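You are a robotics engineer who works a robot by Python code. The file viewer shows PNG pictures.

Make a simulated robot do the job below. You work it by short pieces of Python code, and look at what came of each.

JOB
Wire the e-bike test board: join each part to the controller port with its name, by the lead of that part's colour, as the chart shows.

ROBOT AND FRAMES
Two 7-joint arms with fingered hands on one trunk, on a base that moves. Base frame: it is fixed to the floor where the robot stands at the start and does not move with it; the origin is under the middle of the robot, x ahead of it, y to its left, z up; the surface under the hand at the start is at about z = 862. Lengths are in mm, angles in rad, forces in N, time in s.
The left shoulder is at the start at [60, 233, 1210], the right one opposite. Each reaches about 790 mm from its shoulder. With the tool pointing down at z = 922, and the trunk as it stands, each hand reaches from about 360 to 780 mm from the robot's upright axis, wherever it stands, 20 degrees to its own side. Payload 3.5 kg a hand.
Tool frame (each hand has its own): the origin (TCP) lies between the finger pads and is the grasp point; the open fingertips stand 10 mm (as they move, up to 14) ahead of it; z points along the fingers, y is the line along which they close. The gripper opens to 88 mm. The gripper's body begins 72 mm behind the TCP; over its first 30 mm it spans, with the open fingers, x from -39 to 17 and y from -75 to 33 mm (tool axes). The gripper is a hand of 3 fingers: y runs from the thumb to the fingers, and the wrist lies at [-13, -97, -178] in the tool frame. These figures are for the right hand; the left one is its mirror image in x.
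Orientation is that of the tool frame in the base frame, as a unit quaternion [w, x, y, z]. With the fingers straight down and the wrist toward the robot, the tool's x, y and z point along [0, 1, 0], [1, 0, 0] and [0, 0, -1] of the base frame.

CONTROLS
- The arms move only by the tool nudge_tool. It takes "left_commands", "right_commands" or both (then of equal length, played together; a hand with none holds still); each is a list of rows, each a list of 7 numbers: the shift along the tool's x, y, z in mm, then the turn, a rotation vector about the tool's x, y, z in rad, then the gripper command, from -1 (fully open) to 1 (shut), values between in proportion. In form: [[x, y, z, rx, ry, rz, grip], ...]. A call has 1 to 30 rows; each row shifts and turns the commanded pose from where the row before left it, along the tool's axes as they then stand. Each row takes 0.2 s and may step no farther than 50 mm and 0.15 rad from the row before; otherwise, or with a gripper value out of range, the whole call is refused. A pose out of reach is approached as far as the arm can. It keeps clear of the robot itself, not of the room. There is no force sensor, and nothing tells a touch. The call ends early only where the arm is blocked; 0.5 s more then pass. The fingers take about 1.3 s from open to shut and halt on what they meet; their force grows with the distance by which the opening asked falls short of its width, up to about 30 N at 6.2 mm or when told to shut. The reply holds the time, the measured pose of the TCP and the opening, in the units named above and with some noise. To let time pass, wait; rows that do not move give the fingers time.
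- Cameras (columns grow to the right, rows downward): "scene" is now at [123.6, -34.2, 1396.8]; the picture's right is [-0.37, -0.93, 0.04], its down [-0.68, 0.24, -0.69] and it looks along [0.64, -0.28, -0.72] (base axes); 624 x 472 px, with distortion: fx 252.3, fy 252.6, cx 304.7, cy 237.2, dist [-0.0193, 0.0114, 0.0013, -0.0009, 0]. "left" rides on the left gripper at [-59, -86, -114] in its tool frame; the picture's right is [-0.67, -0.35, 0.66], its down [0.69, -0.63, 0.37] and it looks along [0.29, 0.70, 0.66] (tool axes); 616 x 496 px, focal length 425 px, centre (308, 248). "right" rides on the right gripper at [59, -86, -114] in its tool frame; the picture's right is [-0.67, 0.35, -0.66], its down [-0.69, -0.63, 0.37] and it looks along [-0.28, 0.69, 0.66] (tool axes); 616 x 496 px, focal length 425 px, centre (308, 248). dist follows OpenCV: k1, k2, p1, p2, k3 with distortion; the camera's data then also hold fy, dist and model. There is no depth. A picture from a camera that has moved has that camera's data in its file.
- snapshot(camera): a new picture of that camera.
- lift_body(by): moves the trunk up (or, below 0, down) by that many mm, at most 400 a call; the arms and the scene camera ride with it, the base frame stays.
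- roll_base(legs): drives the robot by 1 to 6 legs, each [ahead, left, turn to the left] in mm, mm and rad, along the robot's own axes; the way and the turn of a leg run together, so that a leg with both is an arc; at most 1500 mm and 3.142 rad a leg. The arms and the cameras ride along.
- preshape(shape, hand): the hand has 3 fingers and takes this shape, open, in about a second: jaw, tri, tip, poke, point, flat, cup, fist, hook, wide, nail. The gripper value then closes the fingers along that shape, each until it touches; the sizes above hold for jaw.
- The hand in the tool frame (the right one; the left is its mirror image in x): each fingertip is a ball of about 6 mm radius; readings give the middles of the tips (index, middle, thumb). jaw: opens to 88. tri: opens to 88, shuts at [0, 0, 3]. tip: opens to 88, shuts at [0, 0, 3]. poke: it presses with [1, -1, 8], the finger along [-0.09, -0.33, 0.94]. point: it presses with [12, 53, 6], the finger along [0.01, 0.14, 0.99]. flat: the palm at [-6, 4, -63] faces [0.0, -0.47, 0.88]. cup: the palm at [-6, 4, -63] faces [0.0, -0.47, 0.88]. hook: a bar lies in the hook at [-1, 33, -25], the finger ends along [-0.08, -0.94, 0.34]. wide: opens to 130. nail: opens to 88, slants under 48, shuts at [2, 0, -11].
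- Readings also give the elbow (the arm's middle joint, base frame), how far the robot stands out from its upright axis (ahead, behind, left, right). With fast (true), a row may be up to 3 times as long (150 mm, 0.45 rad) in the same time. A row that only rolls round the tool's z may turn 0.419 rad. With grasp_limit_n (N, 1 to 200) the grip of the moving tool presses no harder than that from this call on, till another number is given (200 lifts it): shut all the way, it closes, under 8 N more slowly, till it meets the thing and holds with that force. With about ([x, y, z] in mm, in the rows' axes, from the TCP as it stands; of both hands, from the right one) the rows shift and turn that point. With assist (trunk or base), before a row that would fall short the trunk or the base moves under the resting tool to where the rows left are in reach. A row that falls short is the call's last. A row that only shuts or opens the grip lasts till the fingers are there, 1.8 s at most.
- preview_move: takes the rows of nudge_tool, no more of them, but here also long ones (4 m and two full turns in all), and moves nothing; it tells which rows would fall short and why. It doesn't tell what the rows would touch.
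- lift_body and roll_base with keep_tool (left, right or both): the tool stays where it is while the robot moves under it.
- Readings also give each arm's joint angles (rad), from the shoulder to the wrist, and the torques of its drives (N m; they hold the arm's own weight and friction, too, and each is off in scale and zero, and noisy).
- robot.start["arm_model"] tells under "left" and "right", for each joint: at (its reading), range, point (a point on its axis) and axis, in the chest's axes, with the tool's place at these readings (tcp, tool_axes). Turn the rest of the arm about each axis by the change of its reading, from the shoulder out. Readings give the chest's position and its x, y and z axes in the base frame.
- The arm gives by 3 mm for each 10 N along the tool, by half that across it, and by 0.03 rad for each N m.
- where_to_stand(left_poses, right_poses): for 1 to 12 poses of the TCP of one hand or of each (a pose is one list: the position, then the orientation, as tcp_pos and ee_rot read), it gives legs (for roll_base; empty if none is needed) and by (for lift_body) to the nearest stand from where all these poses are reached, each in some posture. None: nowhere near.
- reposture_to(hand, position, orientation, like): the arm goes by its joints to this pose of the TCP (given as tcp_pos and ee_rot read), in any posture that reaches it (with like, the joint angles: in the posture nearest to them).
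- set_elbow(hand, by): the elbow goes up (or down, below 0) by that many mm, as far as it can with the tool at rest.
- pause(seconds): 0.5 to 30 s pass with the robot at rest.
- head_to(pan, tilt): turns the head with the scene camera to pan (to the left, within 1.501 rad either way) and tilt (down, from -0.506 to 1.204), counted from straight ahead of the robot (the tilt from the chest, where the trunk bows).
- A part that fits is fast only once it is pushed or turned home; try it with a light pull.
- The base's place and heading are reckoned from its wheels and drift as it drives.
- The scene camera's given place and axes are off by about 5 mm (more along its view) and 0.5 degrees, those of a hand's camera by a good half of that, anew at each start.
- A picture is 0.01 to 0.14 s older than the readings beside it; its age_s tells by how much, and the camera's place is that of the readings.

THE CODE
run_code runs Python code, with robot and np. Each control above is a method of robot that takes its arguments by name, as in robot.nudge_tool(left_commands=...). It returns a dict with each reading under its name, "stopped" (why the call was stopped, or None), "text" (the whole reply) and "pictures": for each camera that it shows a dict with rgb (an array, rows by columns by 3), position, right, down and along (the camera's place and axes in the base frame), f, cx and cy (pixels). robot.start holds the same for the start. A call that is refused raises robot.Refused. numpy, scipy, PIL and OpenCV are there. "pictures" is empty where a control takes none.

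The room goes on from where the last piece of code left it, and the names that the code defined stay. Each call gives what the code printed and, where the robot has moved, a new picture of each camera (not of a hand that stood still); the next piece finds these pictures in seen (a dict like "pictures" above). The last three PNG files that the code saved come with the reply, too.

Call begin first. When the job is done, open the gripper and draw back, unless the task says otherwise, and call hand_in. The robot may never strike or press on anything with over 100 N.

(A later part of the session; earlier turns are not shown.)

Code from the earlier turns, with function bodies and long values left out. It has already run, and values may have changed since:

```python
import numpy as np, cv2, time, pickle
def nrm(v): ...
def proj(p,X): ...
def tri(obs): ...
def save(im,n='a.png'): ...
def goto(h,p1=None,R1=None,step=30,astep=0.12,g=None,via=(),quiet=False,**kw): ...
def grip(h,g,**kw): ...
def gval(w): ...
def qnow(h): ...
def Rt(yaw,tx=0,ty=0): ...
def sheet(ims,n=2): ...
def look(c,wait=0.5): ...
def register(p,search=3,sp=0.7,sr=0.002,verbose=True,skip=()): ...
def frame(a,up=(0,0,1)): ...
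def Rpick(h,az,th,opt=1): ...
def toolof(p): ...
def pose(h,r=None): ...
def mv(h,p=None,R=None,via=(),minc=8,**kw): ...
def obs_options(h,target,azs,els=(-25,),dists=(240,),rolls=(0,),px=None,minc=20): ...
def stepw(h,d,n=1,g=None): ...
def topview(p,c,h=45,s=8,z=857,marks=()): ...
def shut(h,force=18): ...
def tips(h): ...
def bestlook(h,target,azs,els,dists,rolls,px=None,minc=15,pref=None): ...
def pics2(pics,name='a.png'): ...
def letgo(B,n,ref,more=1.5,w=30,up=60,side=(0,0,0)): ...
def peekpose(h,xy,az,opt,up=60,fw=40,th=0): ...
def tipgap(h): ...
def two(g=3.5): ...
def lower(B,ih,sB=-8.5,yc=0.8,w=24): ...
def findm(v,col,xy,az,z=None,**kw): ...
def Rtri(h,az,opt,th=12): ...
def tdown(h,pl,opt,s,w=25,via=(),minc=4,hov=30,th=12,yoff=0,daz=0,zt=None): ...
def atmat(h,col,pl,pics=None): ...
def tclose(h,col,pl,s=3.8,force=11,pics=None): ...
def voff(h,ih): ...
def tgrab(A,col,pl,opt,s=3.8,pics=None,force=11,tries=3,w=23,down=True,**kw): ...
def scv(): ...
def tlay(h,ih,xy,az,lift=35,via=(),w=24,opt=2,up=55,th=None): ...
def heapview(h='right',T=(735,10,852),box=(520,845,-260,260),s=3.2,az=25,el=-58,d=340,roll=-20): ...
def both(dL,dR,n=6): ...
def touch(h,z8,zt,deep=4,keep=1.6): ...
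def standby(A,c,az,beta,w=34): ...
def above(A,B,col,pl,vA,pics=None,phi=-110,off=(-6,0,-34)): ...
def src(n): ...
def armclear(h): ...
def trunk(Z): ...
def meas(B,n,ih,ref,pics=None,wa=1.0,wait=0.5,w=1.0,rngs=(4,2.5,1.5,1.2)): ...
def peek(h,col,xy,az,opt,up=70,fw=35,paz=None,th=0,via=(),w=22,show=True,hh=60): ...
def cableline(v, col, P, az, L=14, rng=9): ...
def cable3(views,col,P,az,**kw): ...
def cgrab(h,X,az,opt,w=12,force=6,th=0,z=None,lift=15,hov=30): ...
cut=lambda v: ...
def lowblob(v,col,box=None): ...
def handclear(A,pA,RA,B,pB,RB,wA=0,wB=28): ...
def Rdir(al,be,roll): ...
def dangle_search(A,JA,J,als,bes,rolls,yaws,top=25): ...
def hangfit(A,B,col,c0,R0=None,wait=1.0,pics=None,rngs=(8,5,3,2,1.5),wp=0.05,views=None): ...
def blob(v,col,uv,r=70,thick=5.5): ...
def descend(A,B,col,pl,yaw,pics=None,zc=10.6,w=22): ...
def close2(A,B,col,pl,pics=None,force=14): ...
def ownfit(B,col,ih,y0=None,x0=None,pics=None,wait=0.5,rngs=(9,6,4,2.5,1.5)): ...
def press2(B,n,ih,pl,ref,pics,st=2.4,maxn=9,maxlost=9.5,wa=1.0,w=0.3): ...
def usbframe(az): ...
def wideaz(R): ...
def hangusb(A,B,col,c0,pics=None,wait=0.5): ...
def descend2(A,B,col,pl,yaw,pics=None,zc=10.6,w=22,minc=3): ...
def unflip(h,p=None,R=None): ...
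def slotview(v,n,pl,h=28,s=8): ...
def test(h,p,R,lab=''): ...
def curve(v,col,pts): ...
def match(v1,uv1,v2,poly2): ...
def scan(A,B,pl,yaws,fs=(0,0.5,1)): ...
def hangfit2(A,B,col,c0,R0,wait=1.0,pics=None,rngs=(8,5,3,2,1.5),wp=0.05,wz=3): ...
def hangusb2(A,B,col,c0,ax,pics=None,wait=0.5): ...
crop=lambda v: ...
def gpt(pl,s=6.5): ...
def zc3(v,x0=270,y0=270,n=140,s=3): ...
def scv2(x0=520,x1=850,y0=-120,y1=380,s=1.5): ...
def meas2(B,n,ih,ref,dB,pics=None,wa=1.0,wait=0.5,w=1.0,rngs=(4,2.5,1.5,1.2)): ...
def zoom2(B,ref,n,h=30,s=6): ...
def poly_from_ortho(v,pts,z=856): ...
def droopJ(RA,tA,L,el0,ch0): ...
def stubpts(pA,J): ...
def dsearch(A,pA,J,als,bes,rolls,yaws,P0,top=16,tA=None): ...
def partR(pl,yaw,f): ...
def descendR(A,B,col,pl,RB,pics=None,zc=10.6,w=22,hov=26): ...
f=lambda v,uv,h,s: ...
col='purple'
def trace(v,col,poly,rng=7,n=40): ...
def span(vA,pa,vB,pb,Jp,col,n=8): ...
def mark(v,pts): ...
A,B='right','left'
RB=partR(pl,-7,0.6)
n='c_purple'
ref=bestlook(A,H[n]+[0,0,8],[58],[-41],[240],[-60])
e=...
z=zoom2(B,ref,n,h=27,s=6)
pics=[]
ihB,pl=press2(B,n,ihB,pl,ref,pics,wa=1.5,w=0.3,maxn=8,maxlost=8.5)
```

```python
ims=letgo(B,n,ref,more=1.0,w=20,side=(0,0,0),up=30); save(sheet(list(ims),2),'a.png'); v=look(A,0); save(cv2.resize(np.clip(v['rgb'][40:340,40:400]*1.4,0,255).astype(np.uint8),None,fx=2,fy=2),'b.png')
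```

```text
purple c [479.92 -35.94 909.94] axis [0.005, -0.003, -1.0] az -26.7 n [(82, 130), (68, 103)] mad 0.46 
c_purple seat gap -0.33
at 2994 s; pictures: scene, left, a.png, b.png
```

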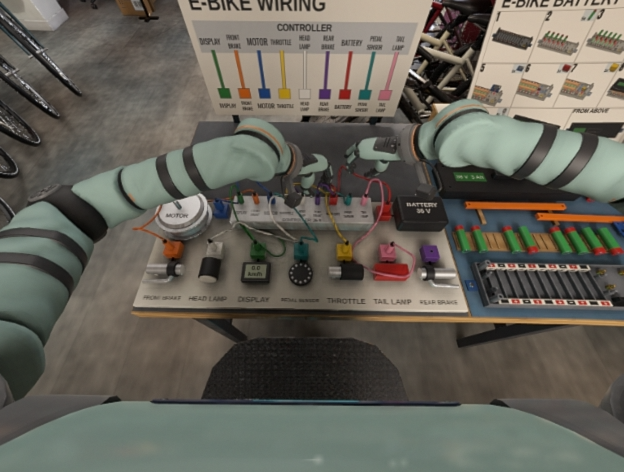

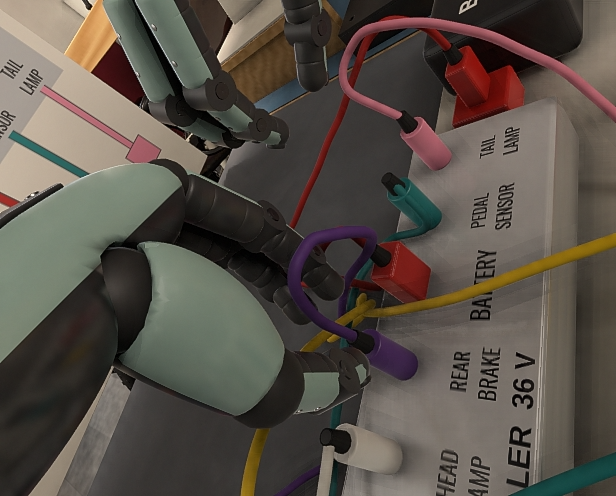

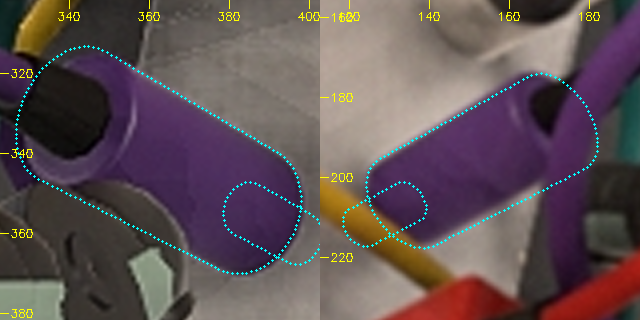

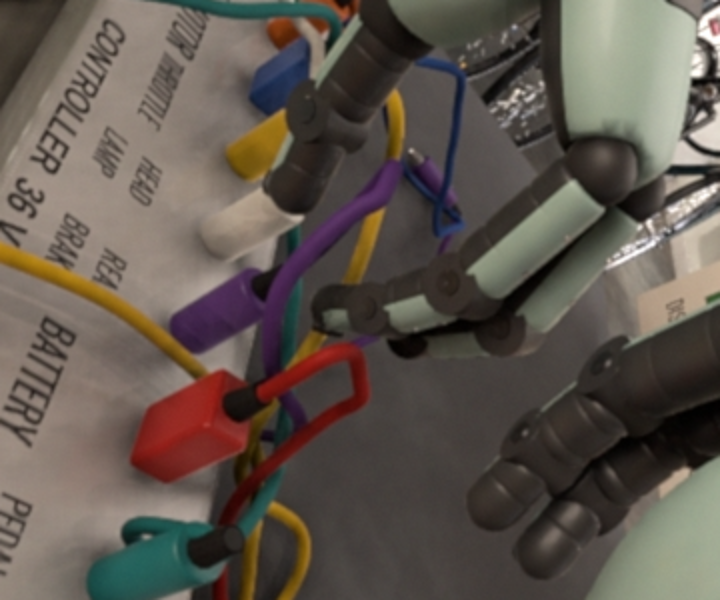

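```python
p,R=pose(B); goto(B,p+[0,0,25]+R@np.array([6,0,0.]),R,step=6,quiet=True); goto(B,p+[0,0,75]+R@np.array([12,0,0.]),R,step=12,quiet=True)
p,R=pose(A); mv(A,p+[0,-20,50],R,quiet=True,minc=5)
v=heapview('left',T=(600,100,852),box=(470,730,-120,300),s=2.6,az=25,el=-62,d=300,roll=-20); vL1=v
```

```text
at 3000 s; pictures: scene, right, left, a.png
```

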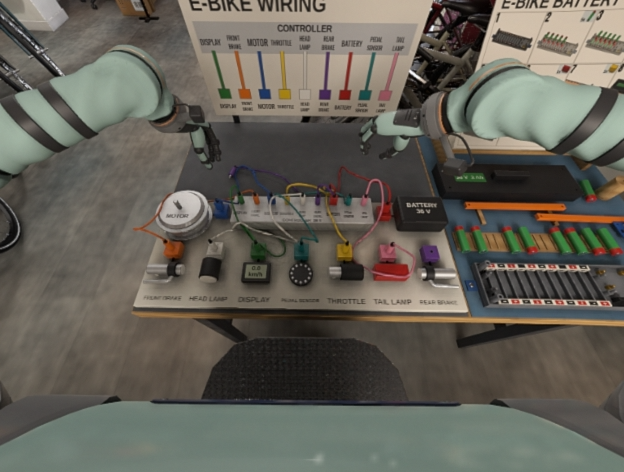

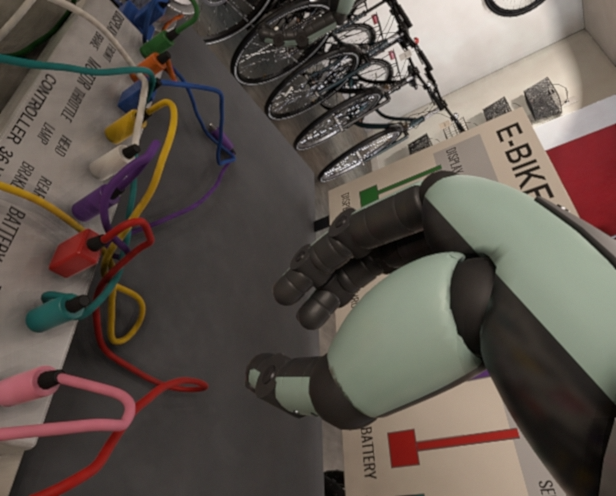

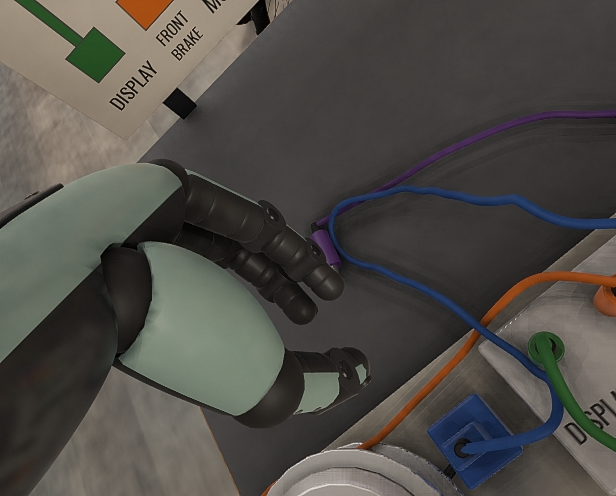

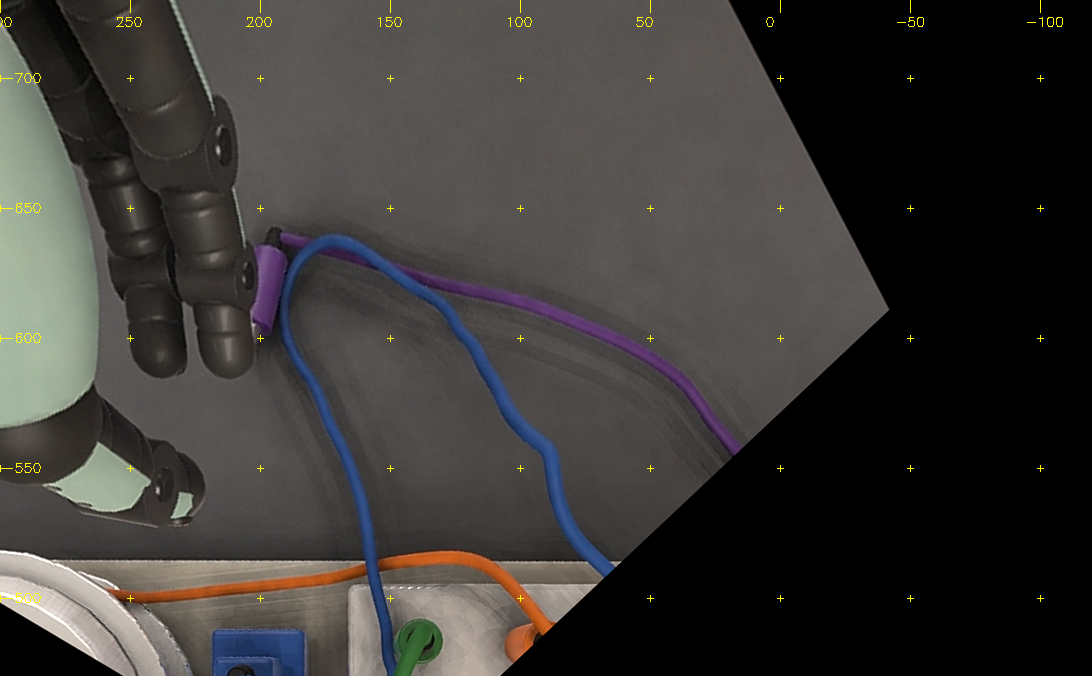

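```python
trunk(1150); A='left'; B='right'
p,R=peekpose(A,(622,140),72,2,up=65,fw=35,th=0); mv(A,p,R,quiet=True); v1=register(look(A),verbose=False); print(qnow(A))
p,R=peekpose(A,(645,135),118,2,up=70,fw=30,th=0); mv(A,p,R,quiet=True); v2=register(look(A),verbose=False); print(qnow(A))
save(sheet([topview(v,[620,140],70,4.5,858,[]) for v in(v1,v2)]),'a.png'); save(np.clip(v1['rgb']*1.5,0,255).astype(np.uint8),'b.png')
```

```text
trunk [  14.  -11. 1150.] (186.4, 'arm11', 'axle') (213.5, 'arm13', 'stand')
[ 1.19  0.86 -0.89  1.46  1.37 -1.28  0.85]
[ 1.29  0.71 -0.98  1.45  1.26 -1.88  1.98]
at 3007 s; pictures: scene, left, a.png, b.png
```

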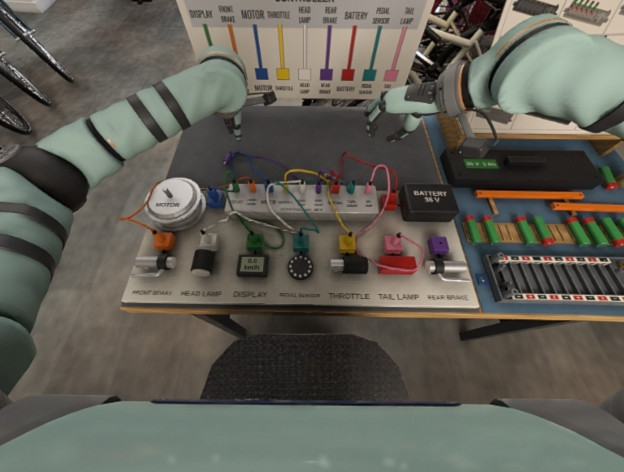

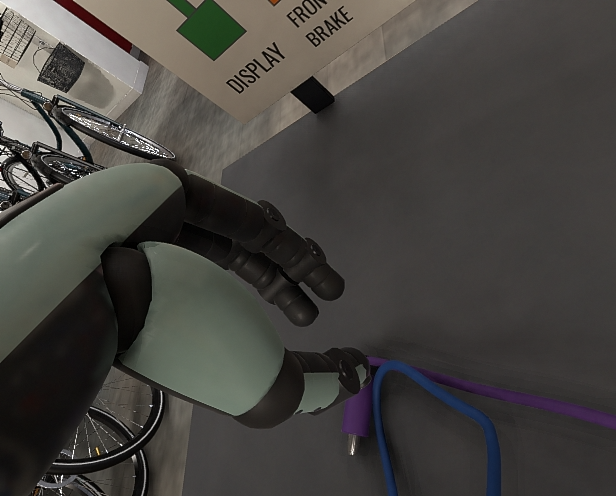

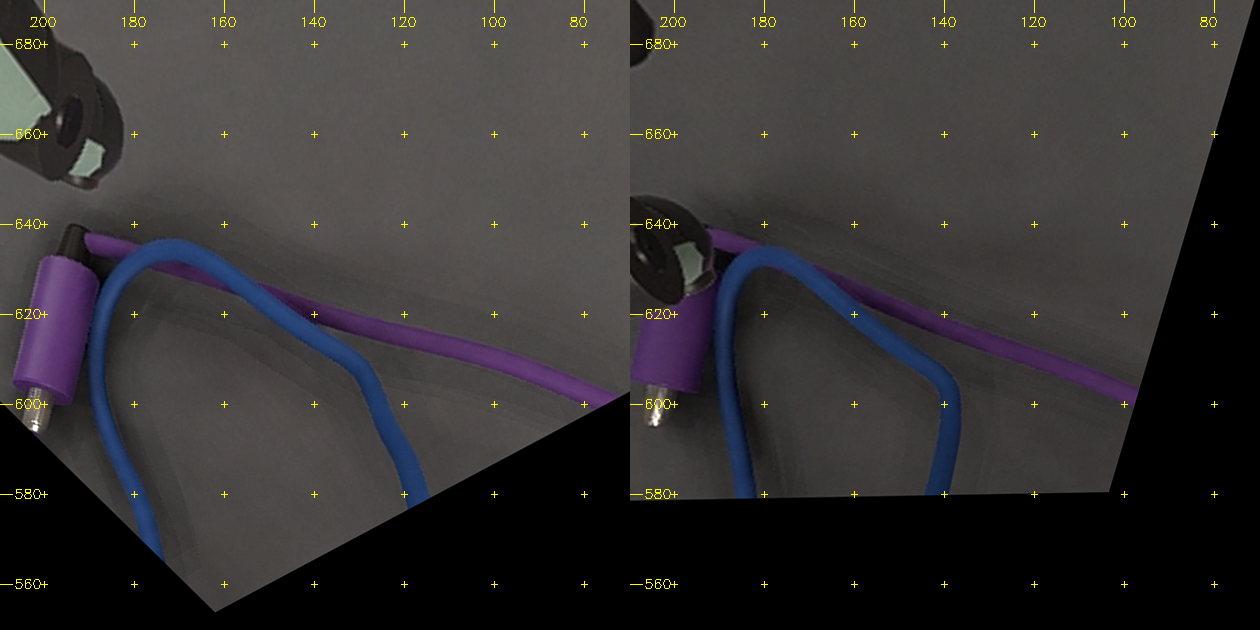

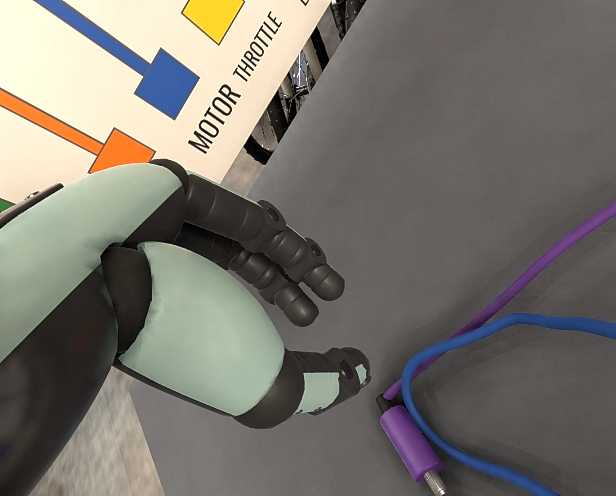

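```python
p,R=peekpose(A,(640,170),72,2,up=110,fw=35,th=0); mv(A,p,R,quiet=True)
o=obs_options(B,np.array([615,130,865.]),[15,30,45],[-35,-45],[260,300],[-30,-60],(146,200),20)
for c in sorted(o,key=lambda c:c[0])[:6]: print(round(c[0],2),c[1:5],c[7])
```

```text
0.0 (15, -35, 260, -60) (38.8, 'tmcp', 'rel_c_yellow')
0.0 (15, -35, 300, -60) (33.3, 'ttip', 'rel_c_yellow')
0.0 (15, -45, 260, -30) (30.1, 'tdip', 'rel_c_yellow')
0.0 (15, -45, 260, -60) (62.9, 'tdip', 'rel_c_yellow')
0.0 (15, -45, 300, -30) (27.2, 'ttip', 'rel_c_yellow')
0.0 (15, -45, 300, -60) (61.3, 'ttip', 'rel_c_yellow')
at 3009 s; pictures: scene, left
```

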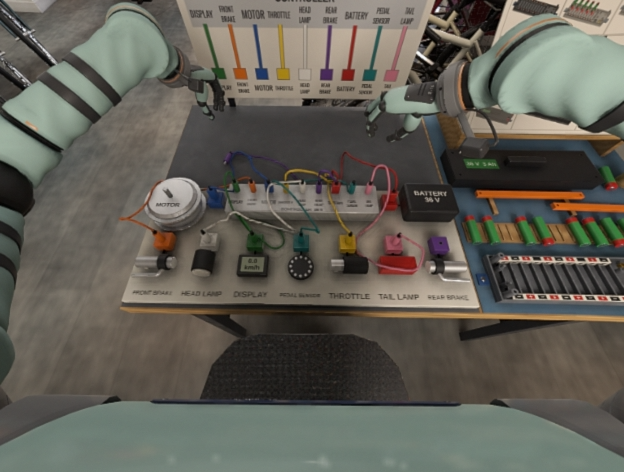

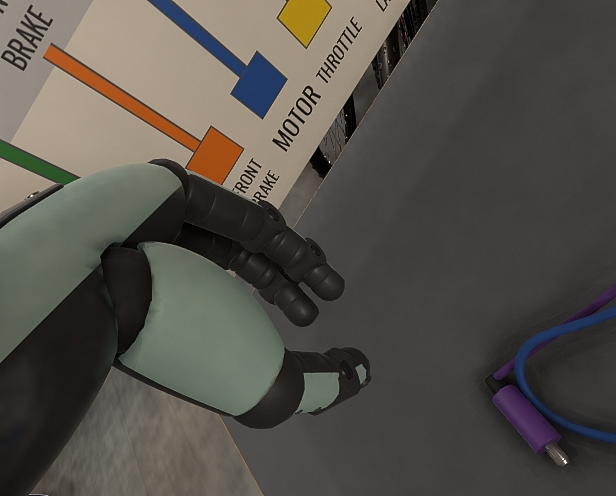

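```python
vR=bestlook(B,np.array([615,130,865.]),[22],[-40],[290],[-60])
save(crop(np.clip(vR['rgb']*1.7,0,255).astype(np.uint8),proj(vR,np.array([615,130,865.])),130,3.5),'a.png')
```

```text
view (22, -40, 290, -60) [ 1.49  0.57 -1.22  1.8   1.03 -1.52  1.43]
right reg 0 rms -1.00 d [0. 0. 0.] [0. 0. 0.]
Traceback (most recent call last):
  File "code520", line 2, in <module>
    save(crop(np.clip(vR['rgb']*1.7,0,255).astype(np.uint8),proj(vR,np.array([615,130,865.])),130,3.5),'a.png')
         ~~~~^^^^^^^^^^^^^^^^^^^^^^^^^^^^^^^^^^^^^^^^^^^^^^^^^^^^^^^^^^^^^^^^^^^^^^^^^^^^^^^^^^^^^^^^^
cv2.error: OpenCV(4.12.0) :-1: error: (-5:Bad argument) in function 'warpAffine'
> Overload resolution failed:
>  - Can't parse 'dsize'. Sequence item with index 0 has a wrong type
>  - Can't parse 'dsize'. Sequence item with index 0 has a wrong type
at 3012 s; pictures: scene, right
```

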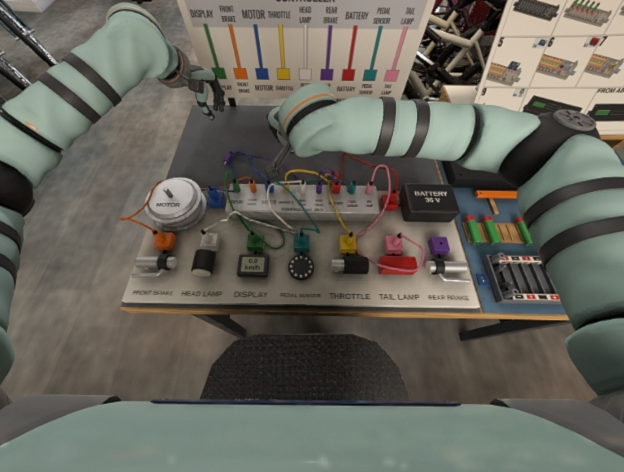

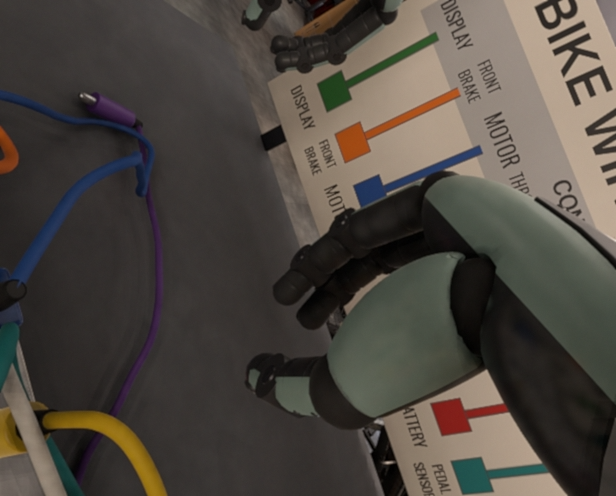

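```python
Jp,e=tri([(v1,np.array([382.,398])),(vR,np.array([141.,124]))]); print(Jp,e)
pp=[(143,140),(146,180),(152,210),(158,235),(160,270),(158,310),(150,345)]
for uv in[(470,327),(490,311),(510,293),(530,274),(550,256),(575,238),(600,218)]:
    u=trace(v1,col,[np.array(uv)-[4,-3.5],np.array(uv)+[4,-3.5]],n=3); u=u[len(u)//2] if len(u) else uv
    r,X,q=match(v1,u,vR,pp); print(uv,round(r,1),X.round(1),q.round(),'L %.0f'%np.linalg.norm(X-Jp))
bp=[(110,125),(135,133),(150,145),(151,160),(146,180),(141,192)]
for uv in[(412,372),(430,354),(470,337),(515,319)]:
    r,X,q=match(v1,uv,vR,bp); print('blue',uv,round(r,1),X.round(1),q.round())
```

```text
[637.74 192.92 856.93] [array([0. , 1.6]), array([0.7, 0.8])]
(470, 327) 0.1 [620.5 142.7 860.7] [147. 187.] L 53
(490, 311) 0.1 [615.7 132.9 863.9] [150. 199.] L 64
(510, 293) 0.0 [612.1 122.9 866.2] [152. 212.] L 75
(530, 274) 0.2 [608.8 113.1 868.3] [156. 226.] L 86
(550, 256) 0.2 [605.3 104.4 870.7] [158. 238.] L 95
(575, 238) 0.0 [602.   94.5 870.7] [159. 253.] L 106
(600, 218) 0.3 [597.8  85.3 871.9] [160. 268.] L 116
blue (412, 372) 0.2 [628.  172.3 865.9] [149. 144.]
blue (430, 354) 0.1 [625.9 161.4 865.8] [151. 159.]
blue (470, 337) 0.0 [615.1 146.  866.9] [147. 178.]
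blue (515, 319) 4.0 [601.3 132.1 872.8] [141. 192.]
at 3012 s; pictures: none, as the robot has not moved
```

```python
p,R=pose(B); mv(B,[560,-130,1035],Rt(60),via=[(p+[0,-30,40],None)],quiet=True)
X=np.array([610.5,118.2,867.0])
p,R=peekpose(A,X,71,2,up=60,fw=0,th=-10); grip(A,gval(11)); mv(A,p,R,quiet=True)
R=Rtri(A,71,2,-10); p=X-R@[0,-0.5,2.8]; goto(A,p+[0,0,16],R,step=10,quiet=True); e=p+[0,0,16]-pose(A)[0]; stepw(A,e*0.7,1)
v=register(look(A,0.5),verbose=False); tb=toolof(v); print(tb[1].T@(X-tb[0]))
pts=[(X+nrm(np.array([3.3,9.8,-2.1]))*t,(0,255,255)) for t in(-12,-6,0,6,12)]+[(X+R[:,1]*-11.5,(255,255,0))]
save(crop(mark(v,pts),proj(v,X),90,5),'a.png')
```

```text
[ 2.02 -0.49 16.95]
at 3018 s; pictures: scene, right, left, a.png
```

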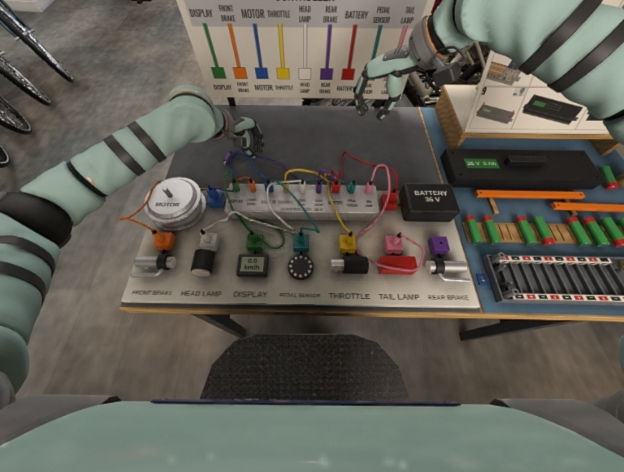

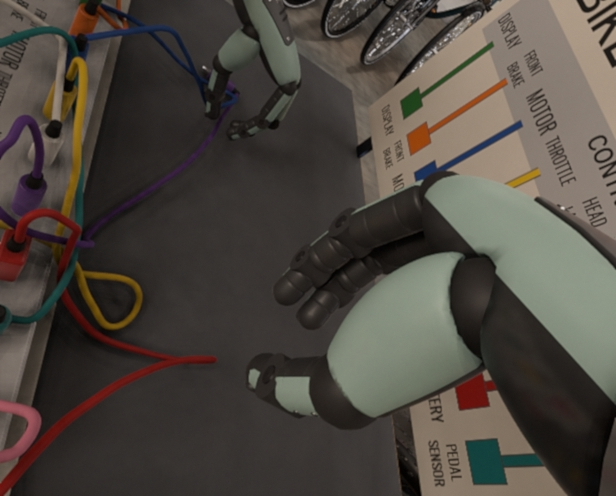

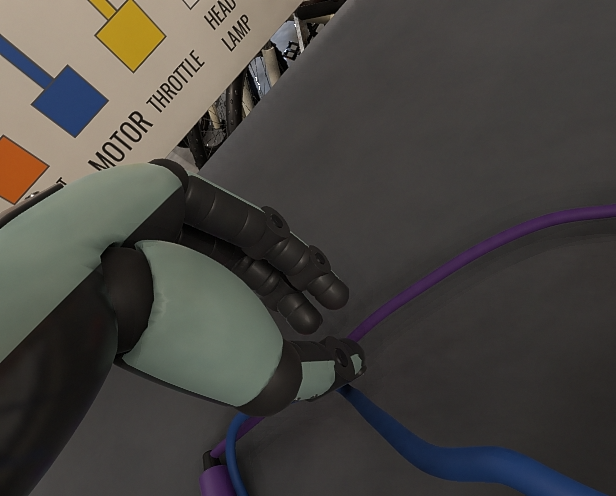

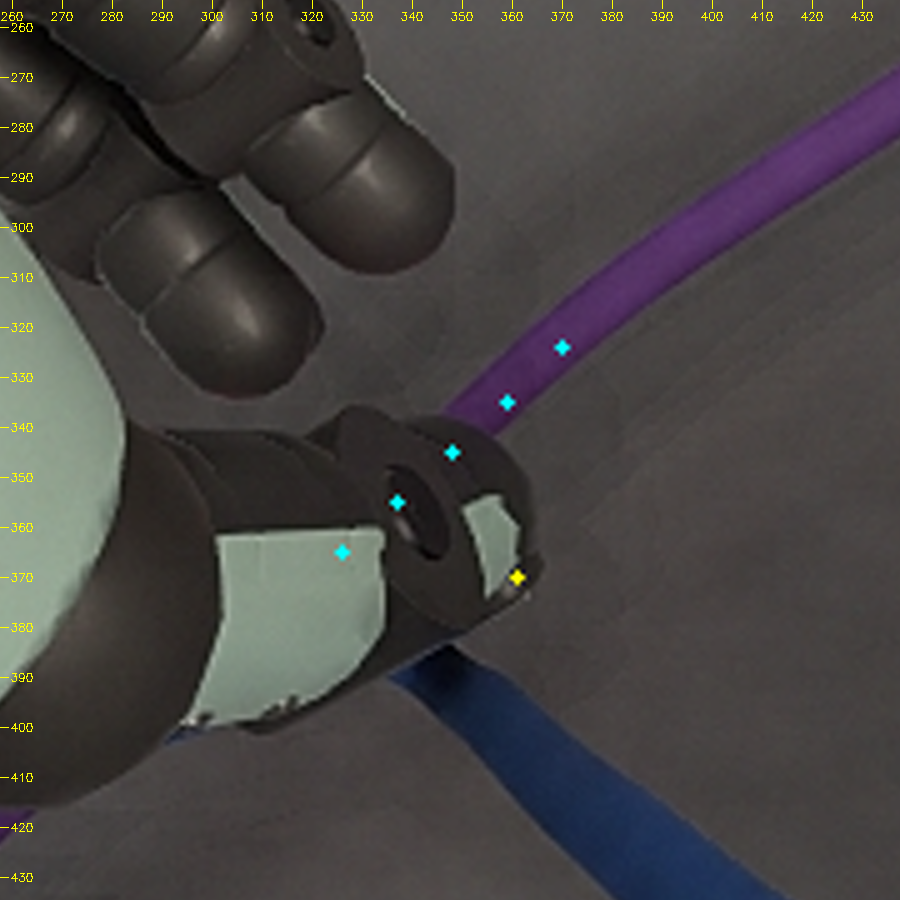

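```python
d=tb[1]@(tb[1].T@(X-tb[0])-[0,-0.5,2.6]); d-=R[:,0]*(d@R[:,0])*0; print(d); stepw(A,d,4)
v=register(look(A,0.5),verbose=False); tb=toolof(v); print(tb[1].T@(X-tb[0])); vR2=look(B,0)
save(sheet([crop(mark(v,pts),proj(v,X),90,4),crop(np.clip(vR2['rgb']*1.8,0,255).astype(np.uint8),proj(vR2,X),45,8)]),'a.png')
```

```text
[  0.59  -0.84 -14.46]
[-2.04 -0.97  4.05]
at 3020 s; pictures: scene, left, a.png
```

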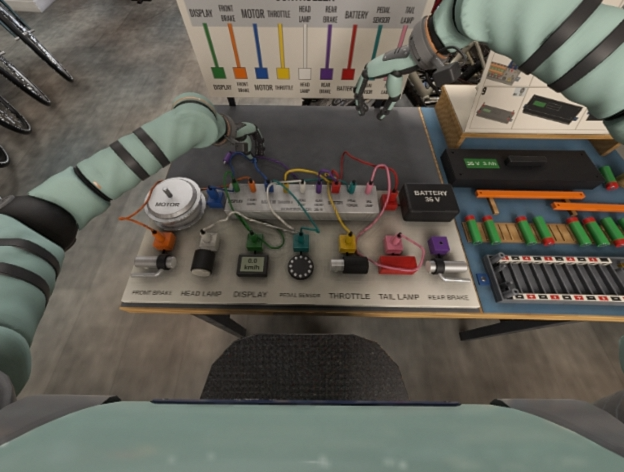

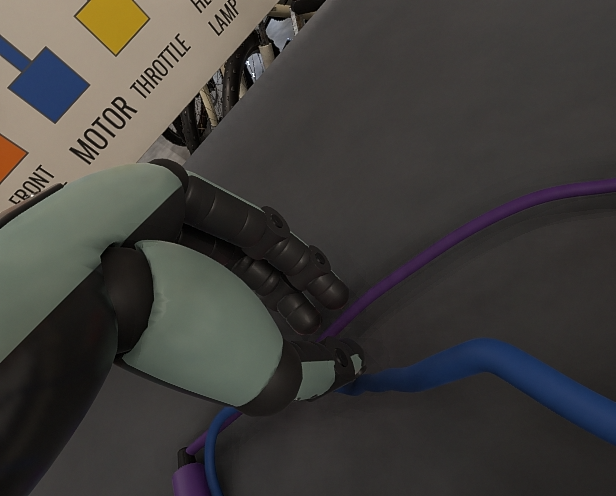

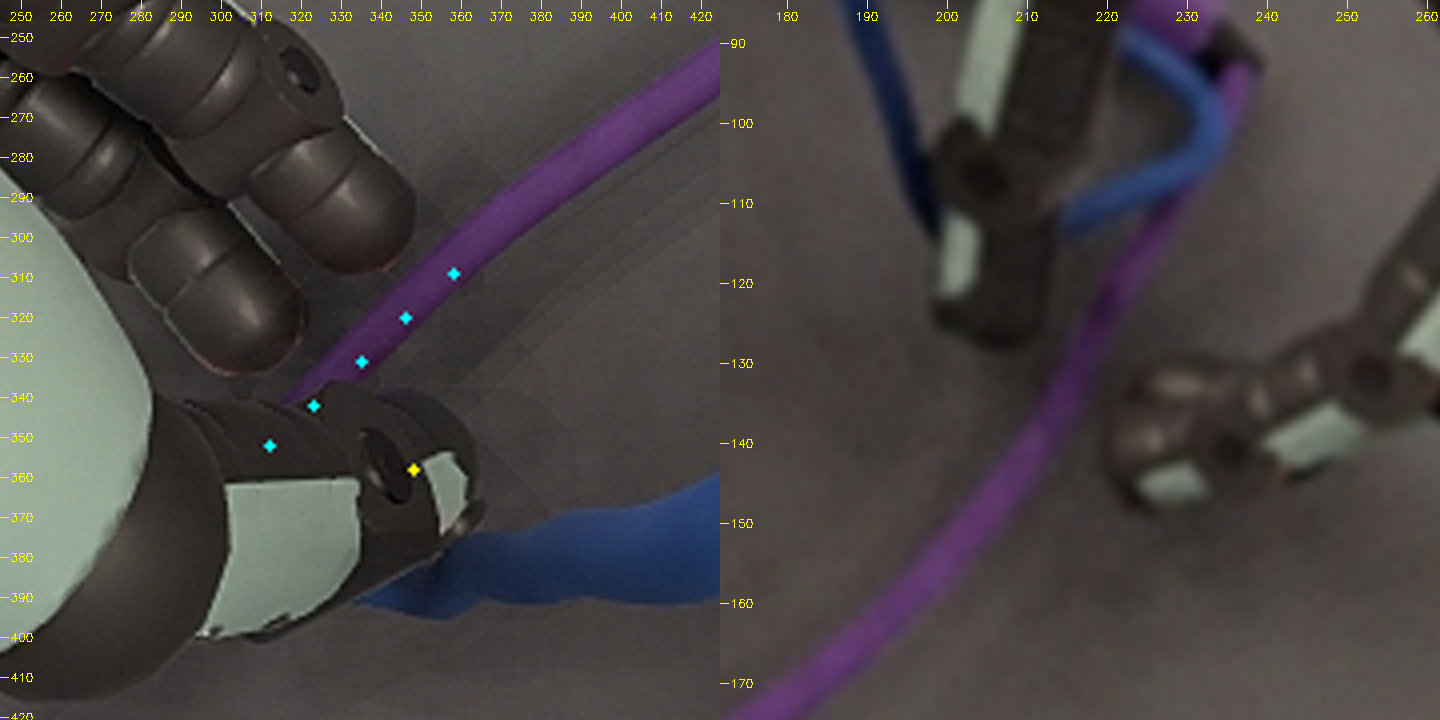

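```python
stepw(A,[0,0,-1.6],1); shut(A,5); print(tips(A)); stepw(A,[22,-3,2],5); print(tips(A))
v=look(A,0.5); vR2=look(B,0)
save(sheet([crop(np.clip(v['rgb']*1.6,0,255).astype(np.uint8),np.array([320,370.]),120,3),crop(np.clip(vR2['rgb']*1.8,0,255).astype(np.uint8),proj(vR2,X),60,6)]),'a.png')
```

```text
width 0.2 [[-8.2, 2.7, 4.4], [7.3, 3.1, 5.3], [0.0, -7.9, 3.6]]
w 0.2 i [-8.2  2.7  4.4] m [7.3 3.1 5.3] t [ 0.  -7.9  3.6]
w 0.2 i [-8.2  2.7  4.4] m [7.3 3.1 5.3] t [ 0.  -7.9  3.6]
at 3024 s; pictures: scene, left, a.png
```

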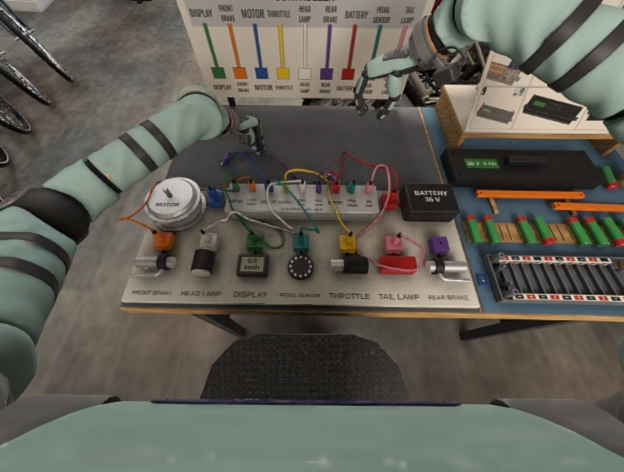

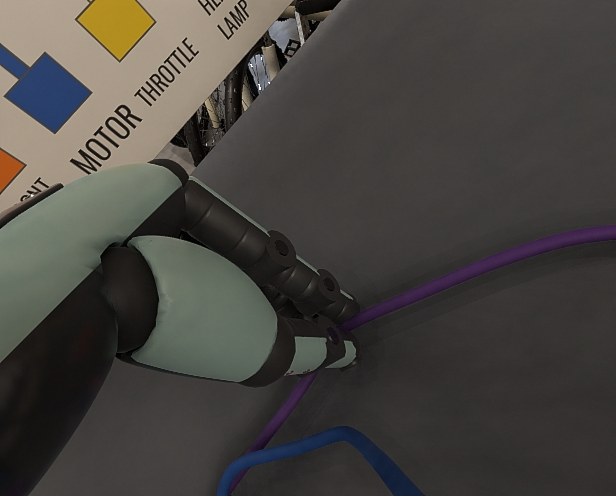

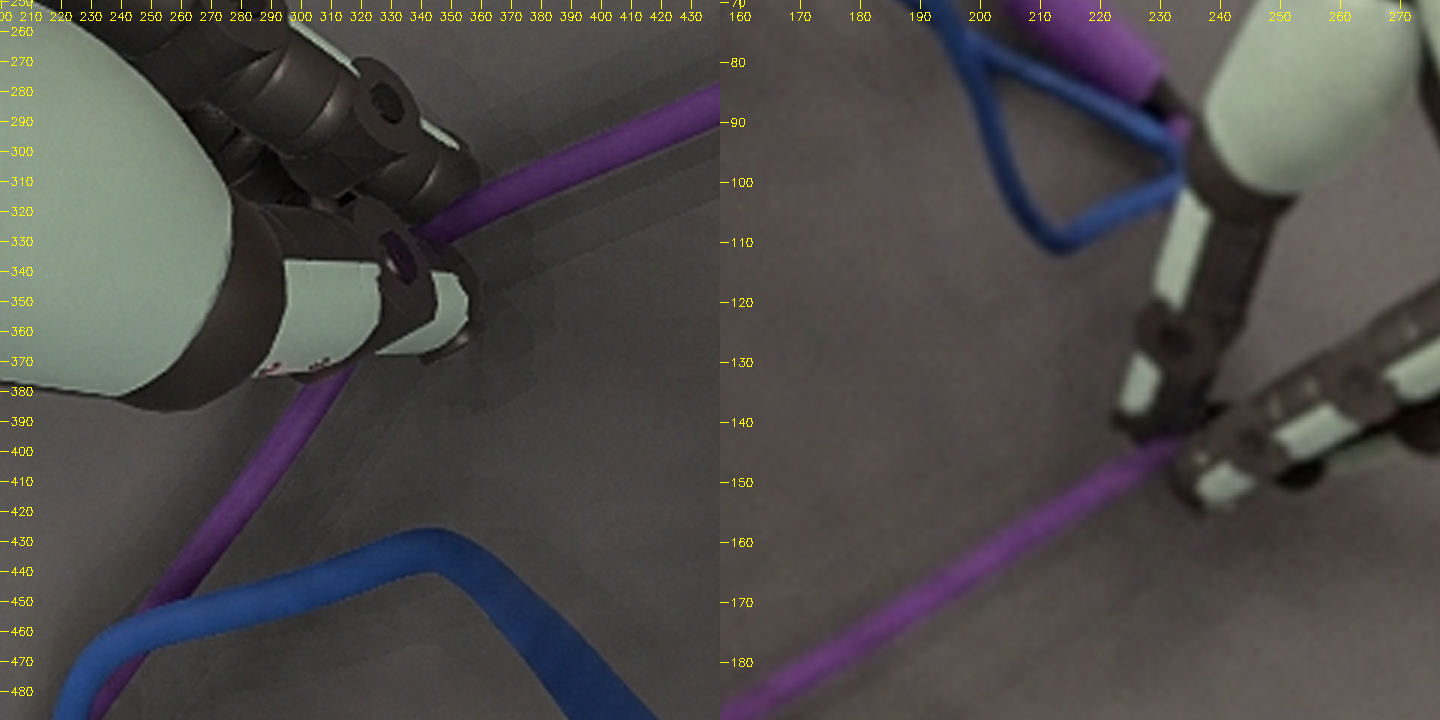

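```python
p,R=pose(A); mv(A,[685,108,880],R,step=9,quiet=True,minc=3); a1=look(A,0.5); b1=look(B,0)
mv(A,[680,70,930],R,step=9,quiet=True,minc=3); mv(A,[650,30,985],Rpick(A,45,0,2),step=12,astep=0.07,quiet=True,minc=3); print(tips(A),qnow(A))
save(sheet([np.clip(v['rgb']*1.5,0,255).astype(np.uint8) for v in(a1,b1)]),'a.png'); vR2=look(B,0)
```

```text
w 0.2 i [-7.6  1.8  4. ] m [7.3 3.1 5.3] t [ 0.  -7.9  3.6] [ 1.43  0.52 -0.82  1.09  1.62 -1.38  0.35]
at 3031 s; pictures: scene, left, a.png
```

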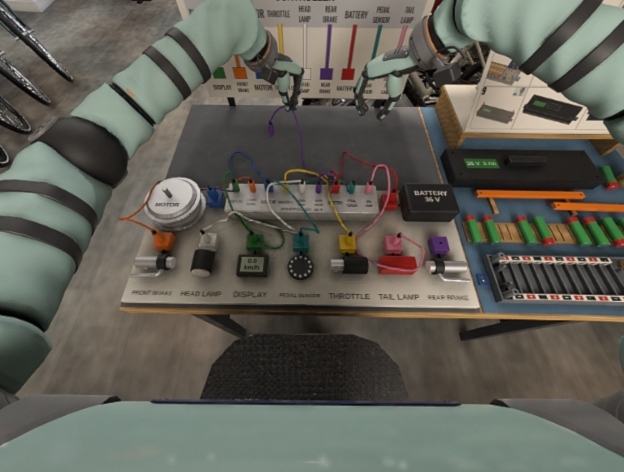

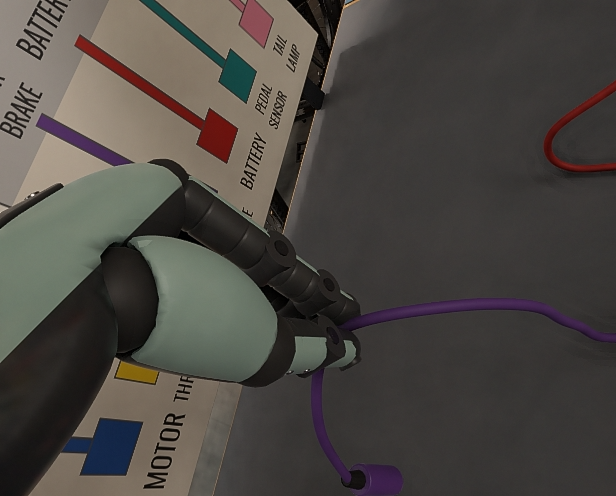

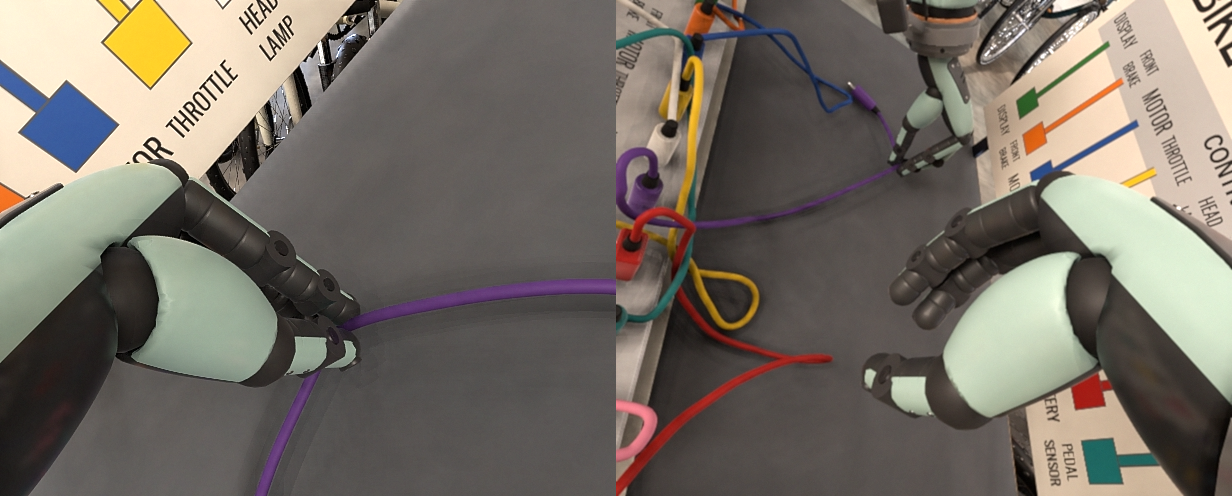

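```python
mv(A,[600,15,1020],Rpick(A,20,0,2),step=14,astep=0.08,quiet=True)
trunk(1178)
mv(A,[535,10,1055],Rdir(-55,64,52),step=12,astep=0.08,quiet=True); print(tips(A),qnow(A))
grip(B,gval(28)); mv(B,[595,-95,1035],Rt(70),quiet=True); print(qnow(B))
vB=register(look(B,1.2),verbose=False); vA=register(look(A,0),verbose=False)
```

```text
trunk [   5.  -12. 1179.] (161.0, 'arm3', 'rel_s_orange') (158.5, 'arm12', 'stand')
w 0.2 i [-8.3  2.2  2.6] m [6.5 2.2 4.9] t [-0.2 -7.1  4. ] [ 1.13  0.58 -0.52  1.47  2.16 -1.54 -0.7 ]
[ 1.43  0.77 -0.98  1.25  2.12 -1.38 -0.12]
at 3043 s; pictures: scene, right, left
```

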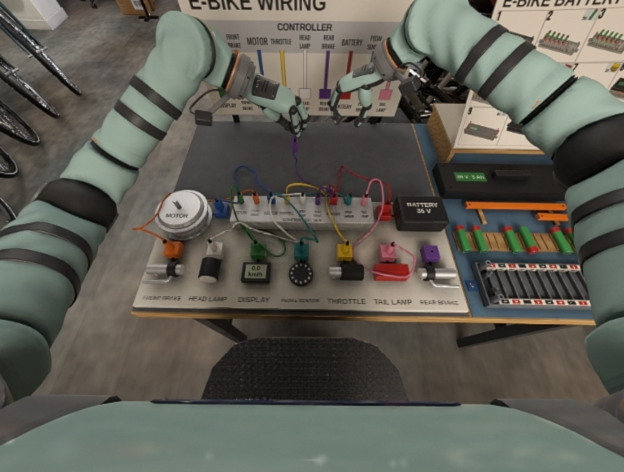

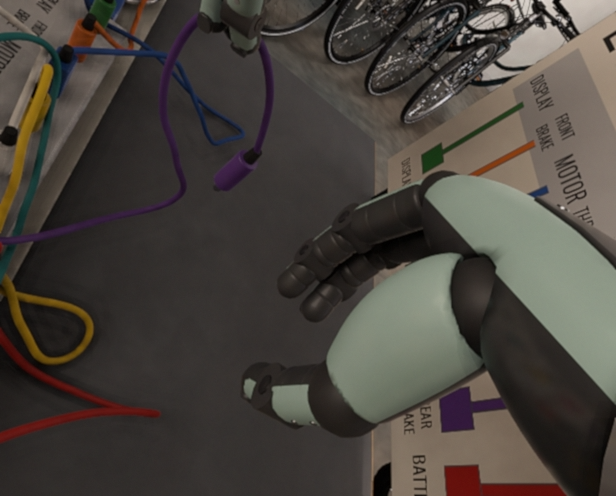

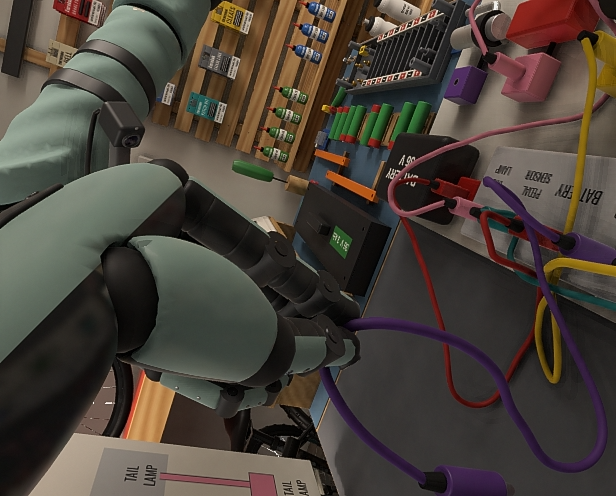

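```python
J,e=tri([(vB,np.array([258.,151])),(vA,np.array([422.,479]))]); pA=pose(A)[0]; print(J,e,J-pA)
T2,e=tri([(vB,np.array([223.,181])),(vA,np.array([503.,488]))]); a=nrm(T2-J); print(T2,a,e)
pics=[]; ih,pl=hangfit2(A,B,col,J+a*22,frame(a,(1,0,0)),pics=pics,wait=0,wz=5,wp=0.1,rngs=(5,3,2,1.5)); scan(A,B,pl,[70,80,94,104],fs=(0,0.5,1)); save(sheet(pics),'a.png')
```

```text
[584.42  19.13 996.36] [array([0.6, 0. ]), array([ 0.6, -0.6])] [ 49.39   7.59 -58.84]
[583.78  20.91 957.68] [-0.02  0.05 -1.  ] [array([-1.1, -0.1]), array([-1.1,  1.3])]
   at [583.8  20.5 975.1] [-0.0, -0.0, -1.0] wide 90 in B [ 48.4 102.5  58.2] [-0.0, 0.0, 1.0] gpt [ 48.4 102.5  51.7] sc [44, 51]
70 [(8, 'mtip', 'thenar'), (8, 'mtip', 'thenar'), (8, 'mtip', 'thenar')]
80 [(12, 'mtip', 'thenar'), (12, 'mtip', 'thenar'), (12, 'mtip', 'thenar')]
94 [(18, 'mtip', 'thenar'), (19, 'mtip', 'thenar'), (19, 'mtip', 'thenar')]
104 [(18, 'tdip', 'imcp'), (18, 'tdip', 'imcp'), (18, 'tdip', 'imcp')]
at 3043 s; pictures: a.png
```

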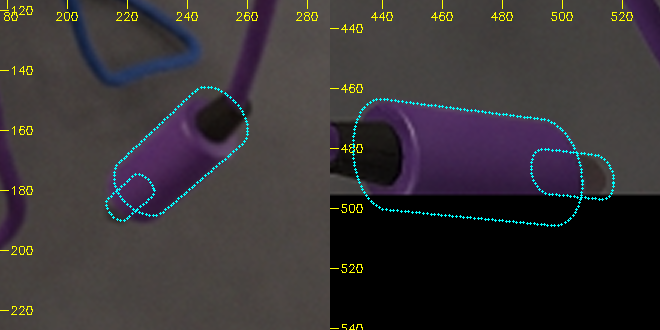

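```python
RB=Rt(95); mv(B,pl[0]+[30,-8,40],RB,quiet=True,minc=4)
pics=[]; ih,pl=hangfit2(A,B,col,*pl,pics=pics,wait=0.8,wz=10,wp=0.2,rngs=(5,3,2,1.5))
ih,pl=descendR(A,B,col,pl,RB,pics,w=23,hov=18); pics2(pics); a=ih[1][:,2]; print(ih[0]-a*7.6-[0,0.8,3])
```

```text
Traceback (most recent call last):
  File "code528", line 1, in <module>
    RB=Rt(95); mv(B,pl[0]+[30,-8,40],RB,quiet=True,minc=4)
               ~~^^^^^^^^^^^^^^^^^^^^^^^^^^^^^^^^^^^^^^^^^
RuntimeError: right hand would fall short: row 1 (row 1: the arm is stretched; short by 5.0 mm and 0.017 rad; the last pose is in reach with the trunk moved by -50.0 mm; with assist the robot looks for a place from which the rows are in reach)
right fingertips at the last pose, as now bent (base frame): [[583.0,
at 3043 s; pictures: scene
```

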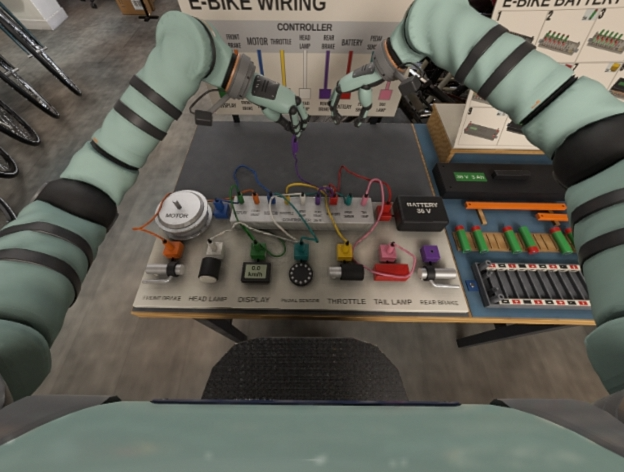

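```python
p,R=pose(A); d=np.array([-22,-18,8.]); mv(A,p+d,R,step=8,quiet=True); pl=(pl[0]+pose(A)[0]-p,pl[1])
RB=Rt(93); mv(B,pl[0]+[28,-8,40],RB,quiet=True,minc=4); print(qnow(B))
pics=[]; ih,pl=hangfit2(A,B,col,*pl,pics=pics,wait=1.0,wz=10,wp=0.2,rngs=(6,4,2.5,1.5)); pics2(pics)
```

```text
[ 1.53  0.43 -0.94  0.84  2.28 -1.61 -0.48]
   at [561.3   2.1 981.4] [0.0, -0.01, -1.0] wide 90 in B [27.8 10.  41.8] [-0.0, -0.0, 1.0] gpt [27.8 10.  35.3] sc [47, 41]
at 3049 s; pictures: scene, right, left, a.png
```

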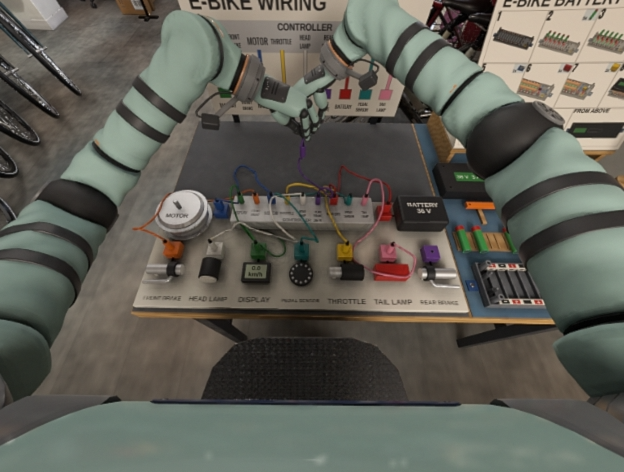

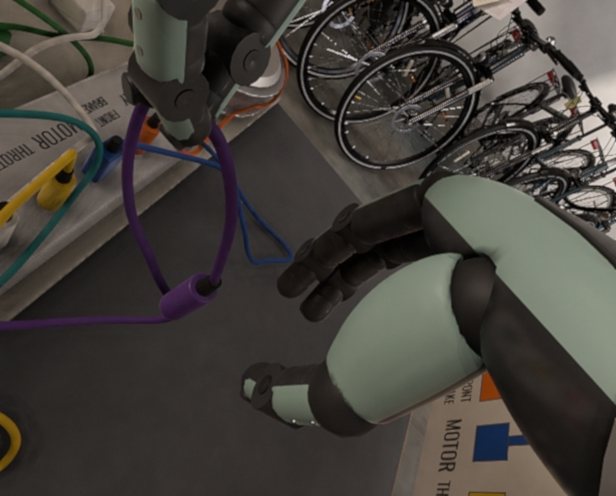

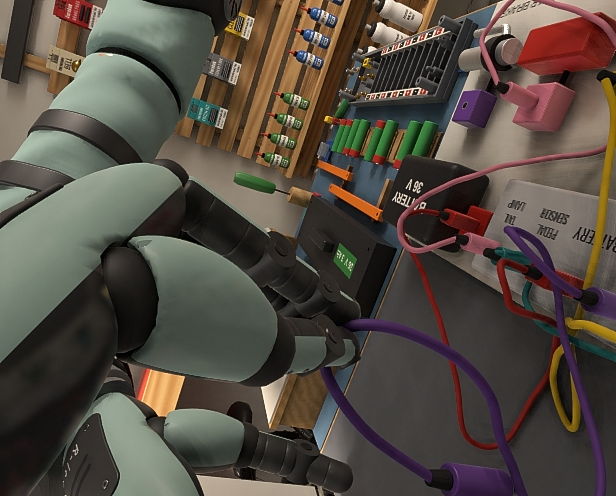

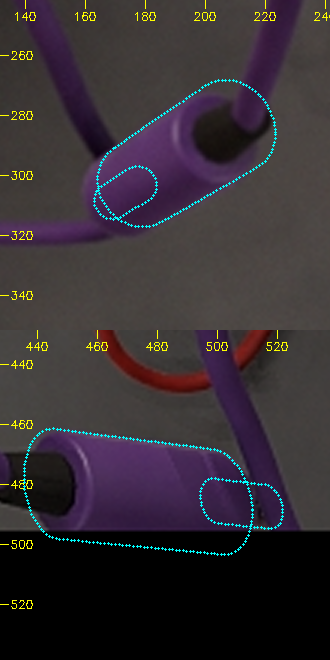

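```python
pl=(pl[0]+[0,0,-2.0],pl[1]); pics=[]
ih,pl=descendR(A,B,col,pl,RB,pics,w=23,hov=18); pics2(pics); a=ih[1][:,2]; print(ih[0]-a*7.6-[0,0.8,3])
```

```text
hand clearance (np.float64(16.582582919680785), 'mtip', 'thenar')
   at [561.4   1.5 980.4] [0.0, 0.0, -1.0] wide 90 in B [-2.4 -1.8 29.4] [-0.0, 0.0, 1.0] gpt [-2.4 -1.8 22.9] sc [56, 39]
   at [560.5   2.5 977.3] [0.01, -0.01, -1.0] wide 90 in B [ 1.6  1.1 11.3] [-0.01, -0.01, 1.0] gpt [1.7 1.2 4.8] sc [75, 34]
   at [561.4   1.3 979.3] [0.01, -0.0, -1.0] wide 90 in B [ 0.1 -0.1  9.3] [-0.01, -0.01, 1.0] gpt [ 0.2 -0.   2.8] sc [74, 44]
   at [561.7   0.9 980.8] [0.01, -0.01, -1.0] wide 89 in B [-0.3 -0.1  8.9] [-0.01, -0.01, 1.0] gpt [-0.2 -0.1  2.4] sc [61, 36]
[-0.18 -0.84 -1.7 ]
at 3067 s; pictures: scene, right, a.png
```

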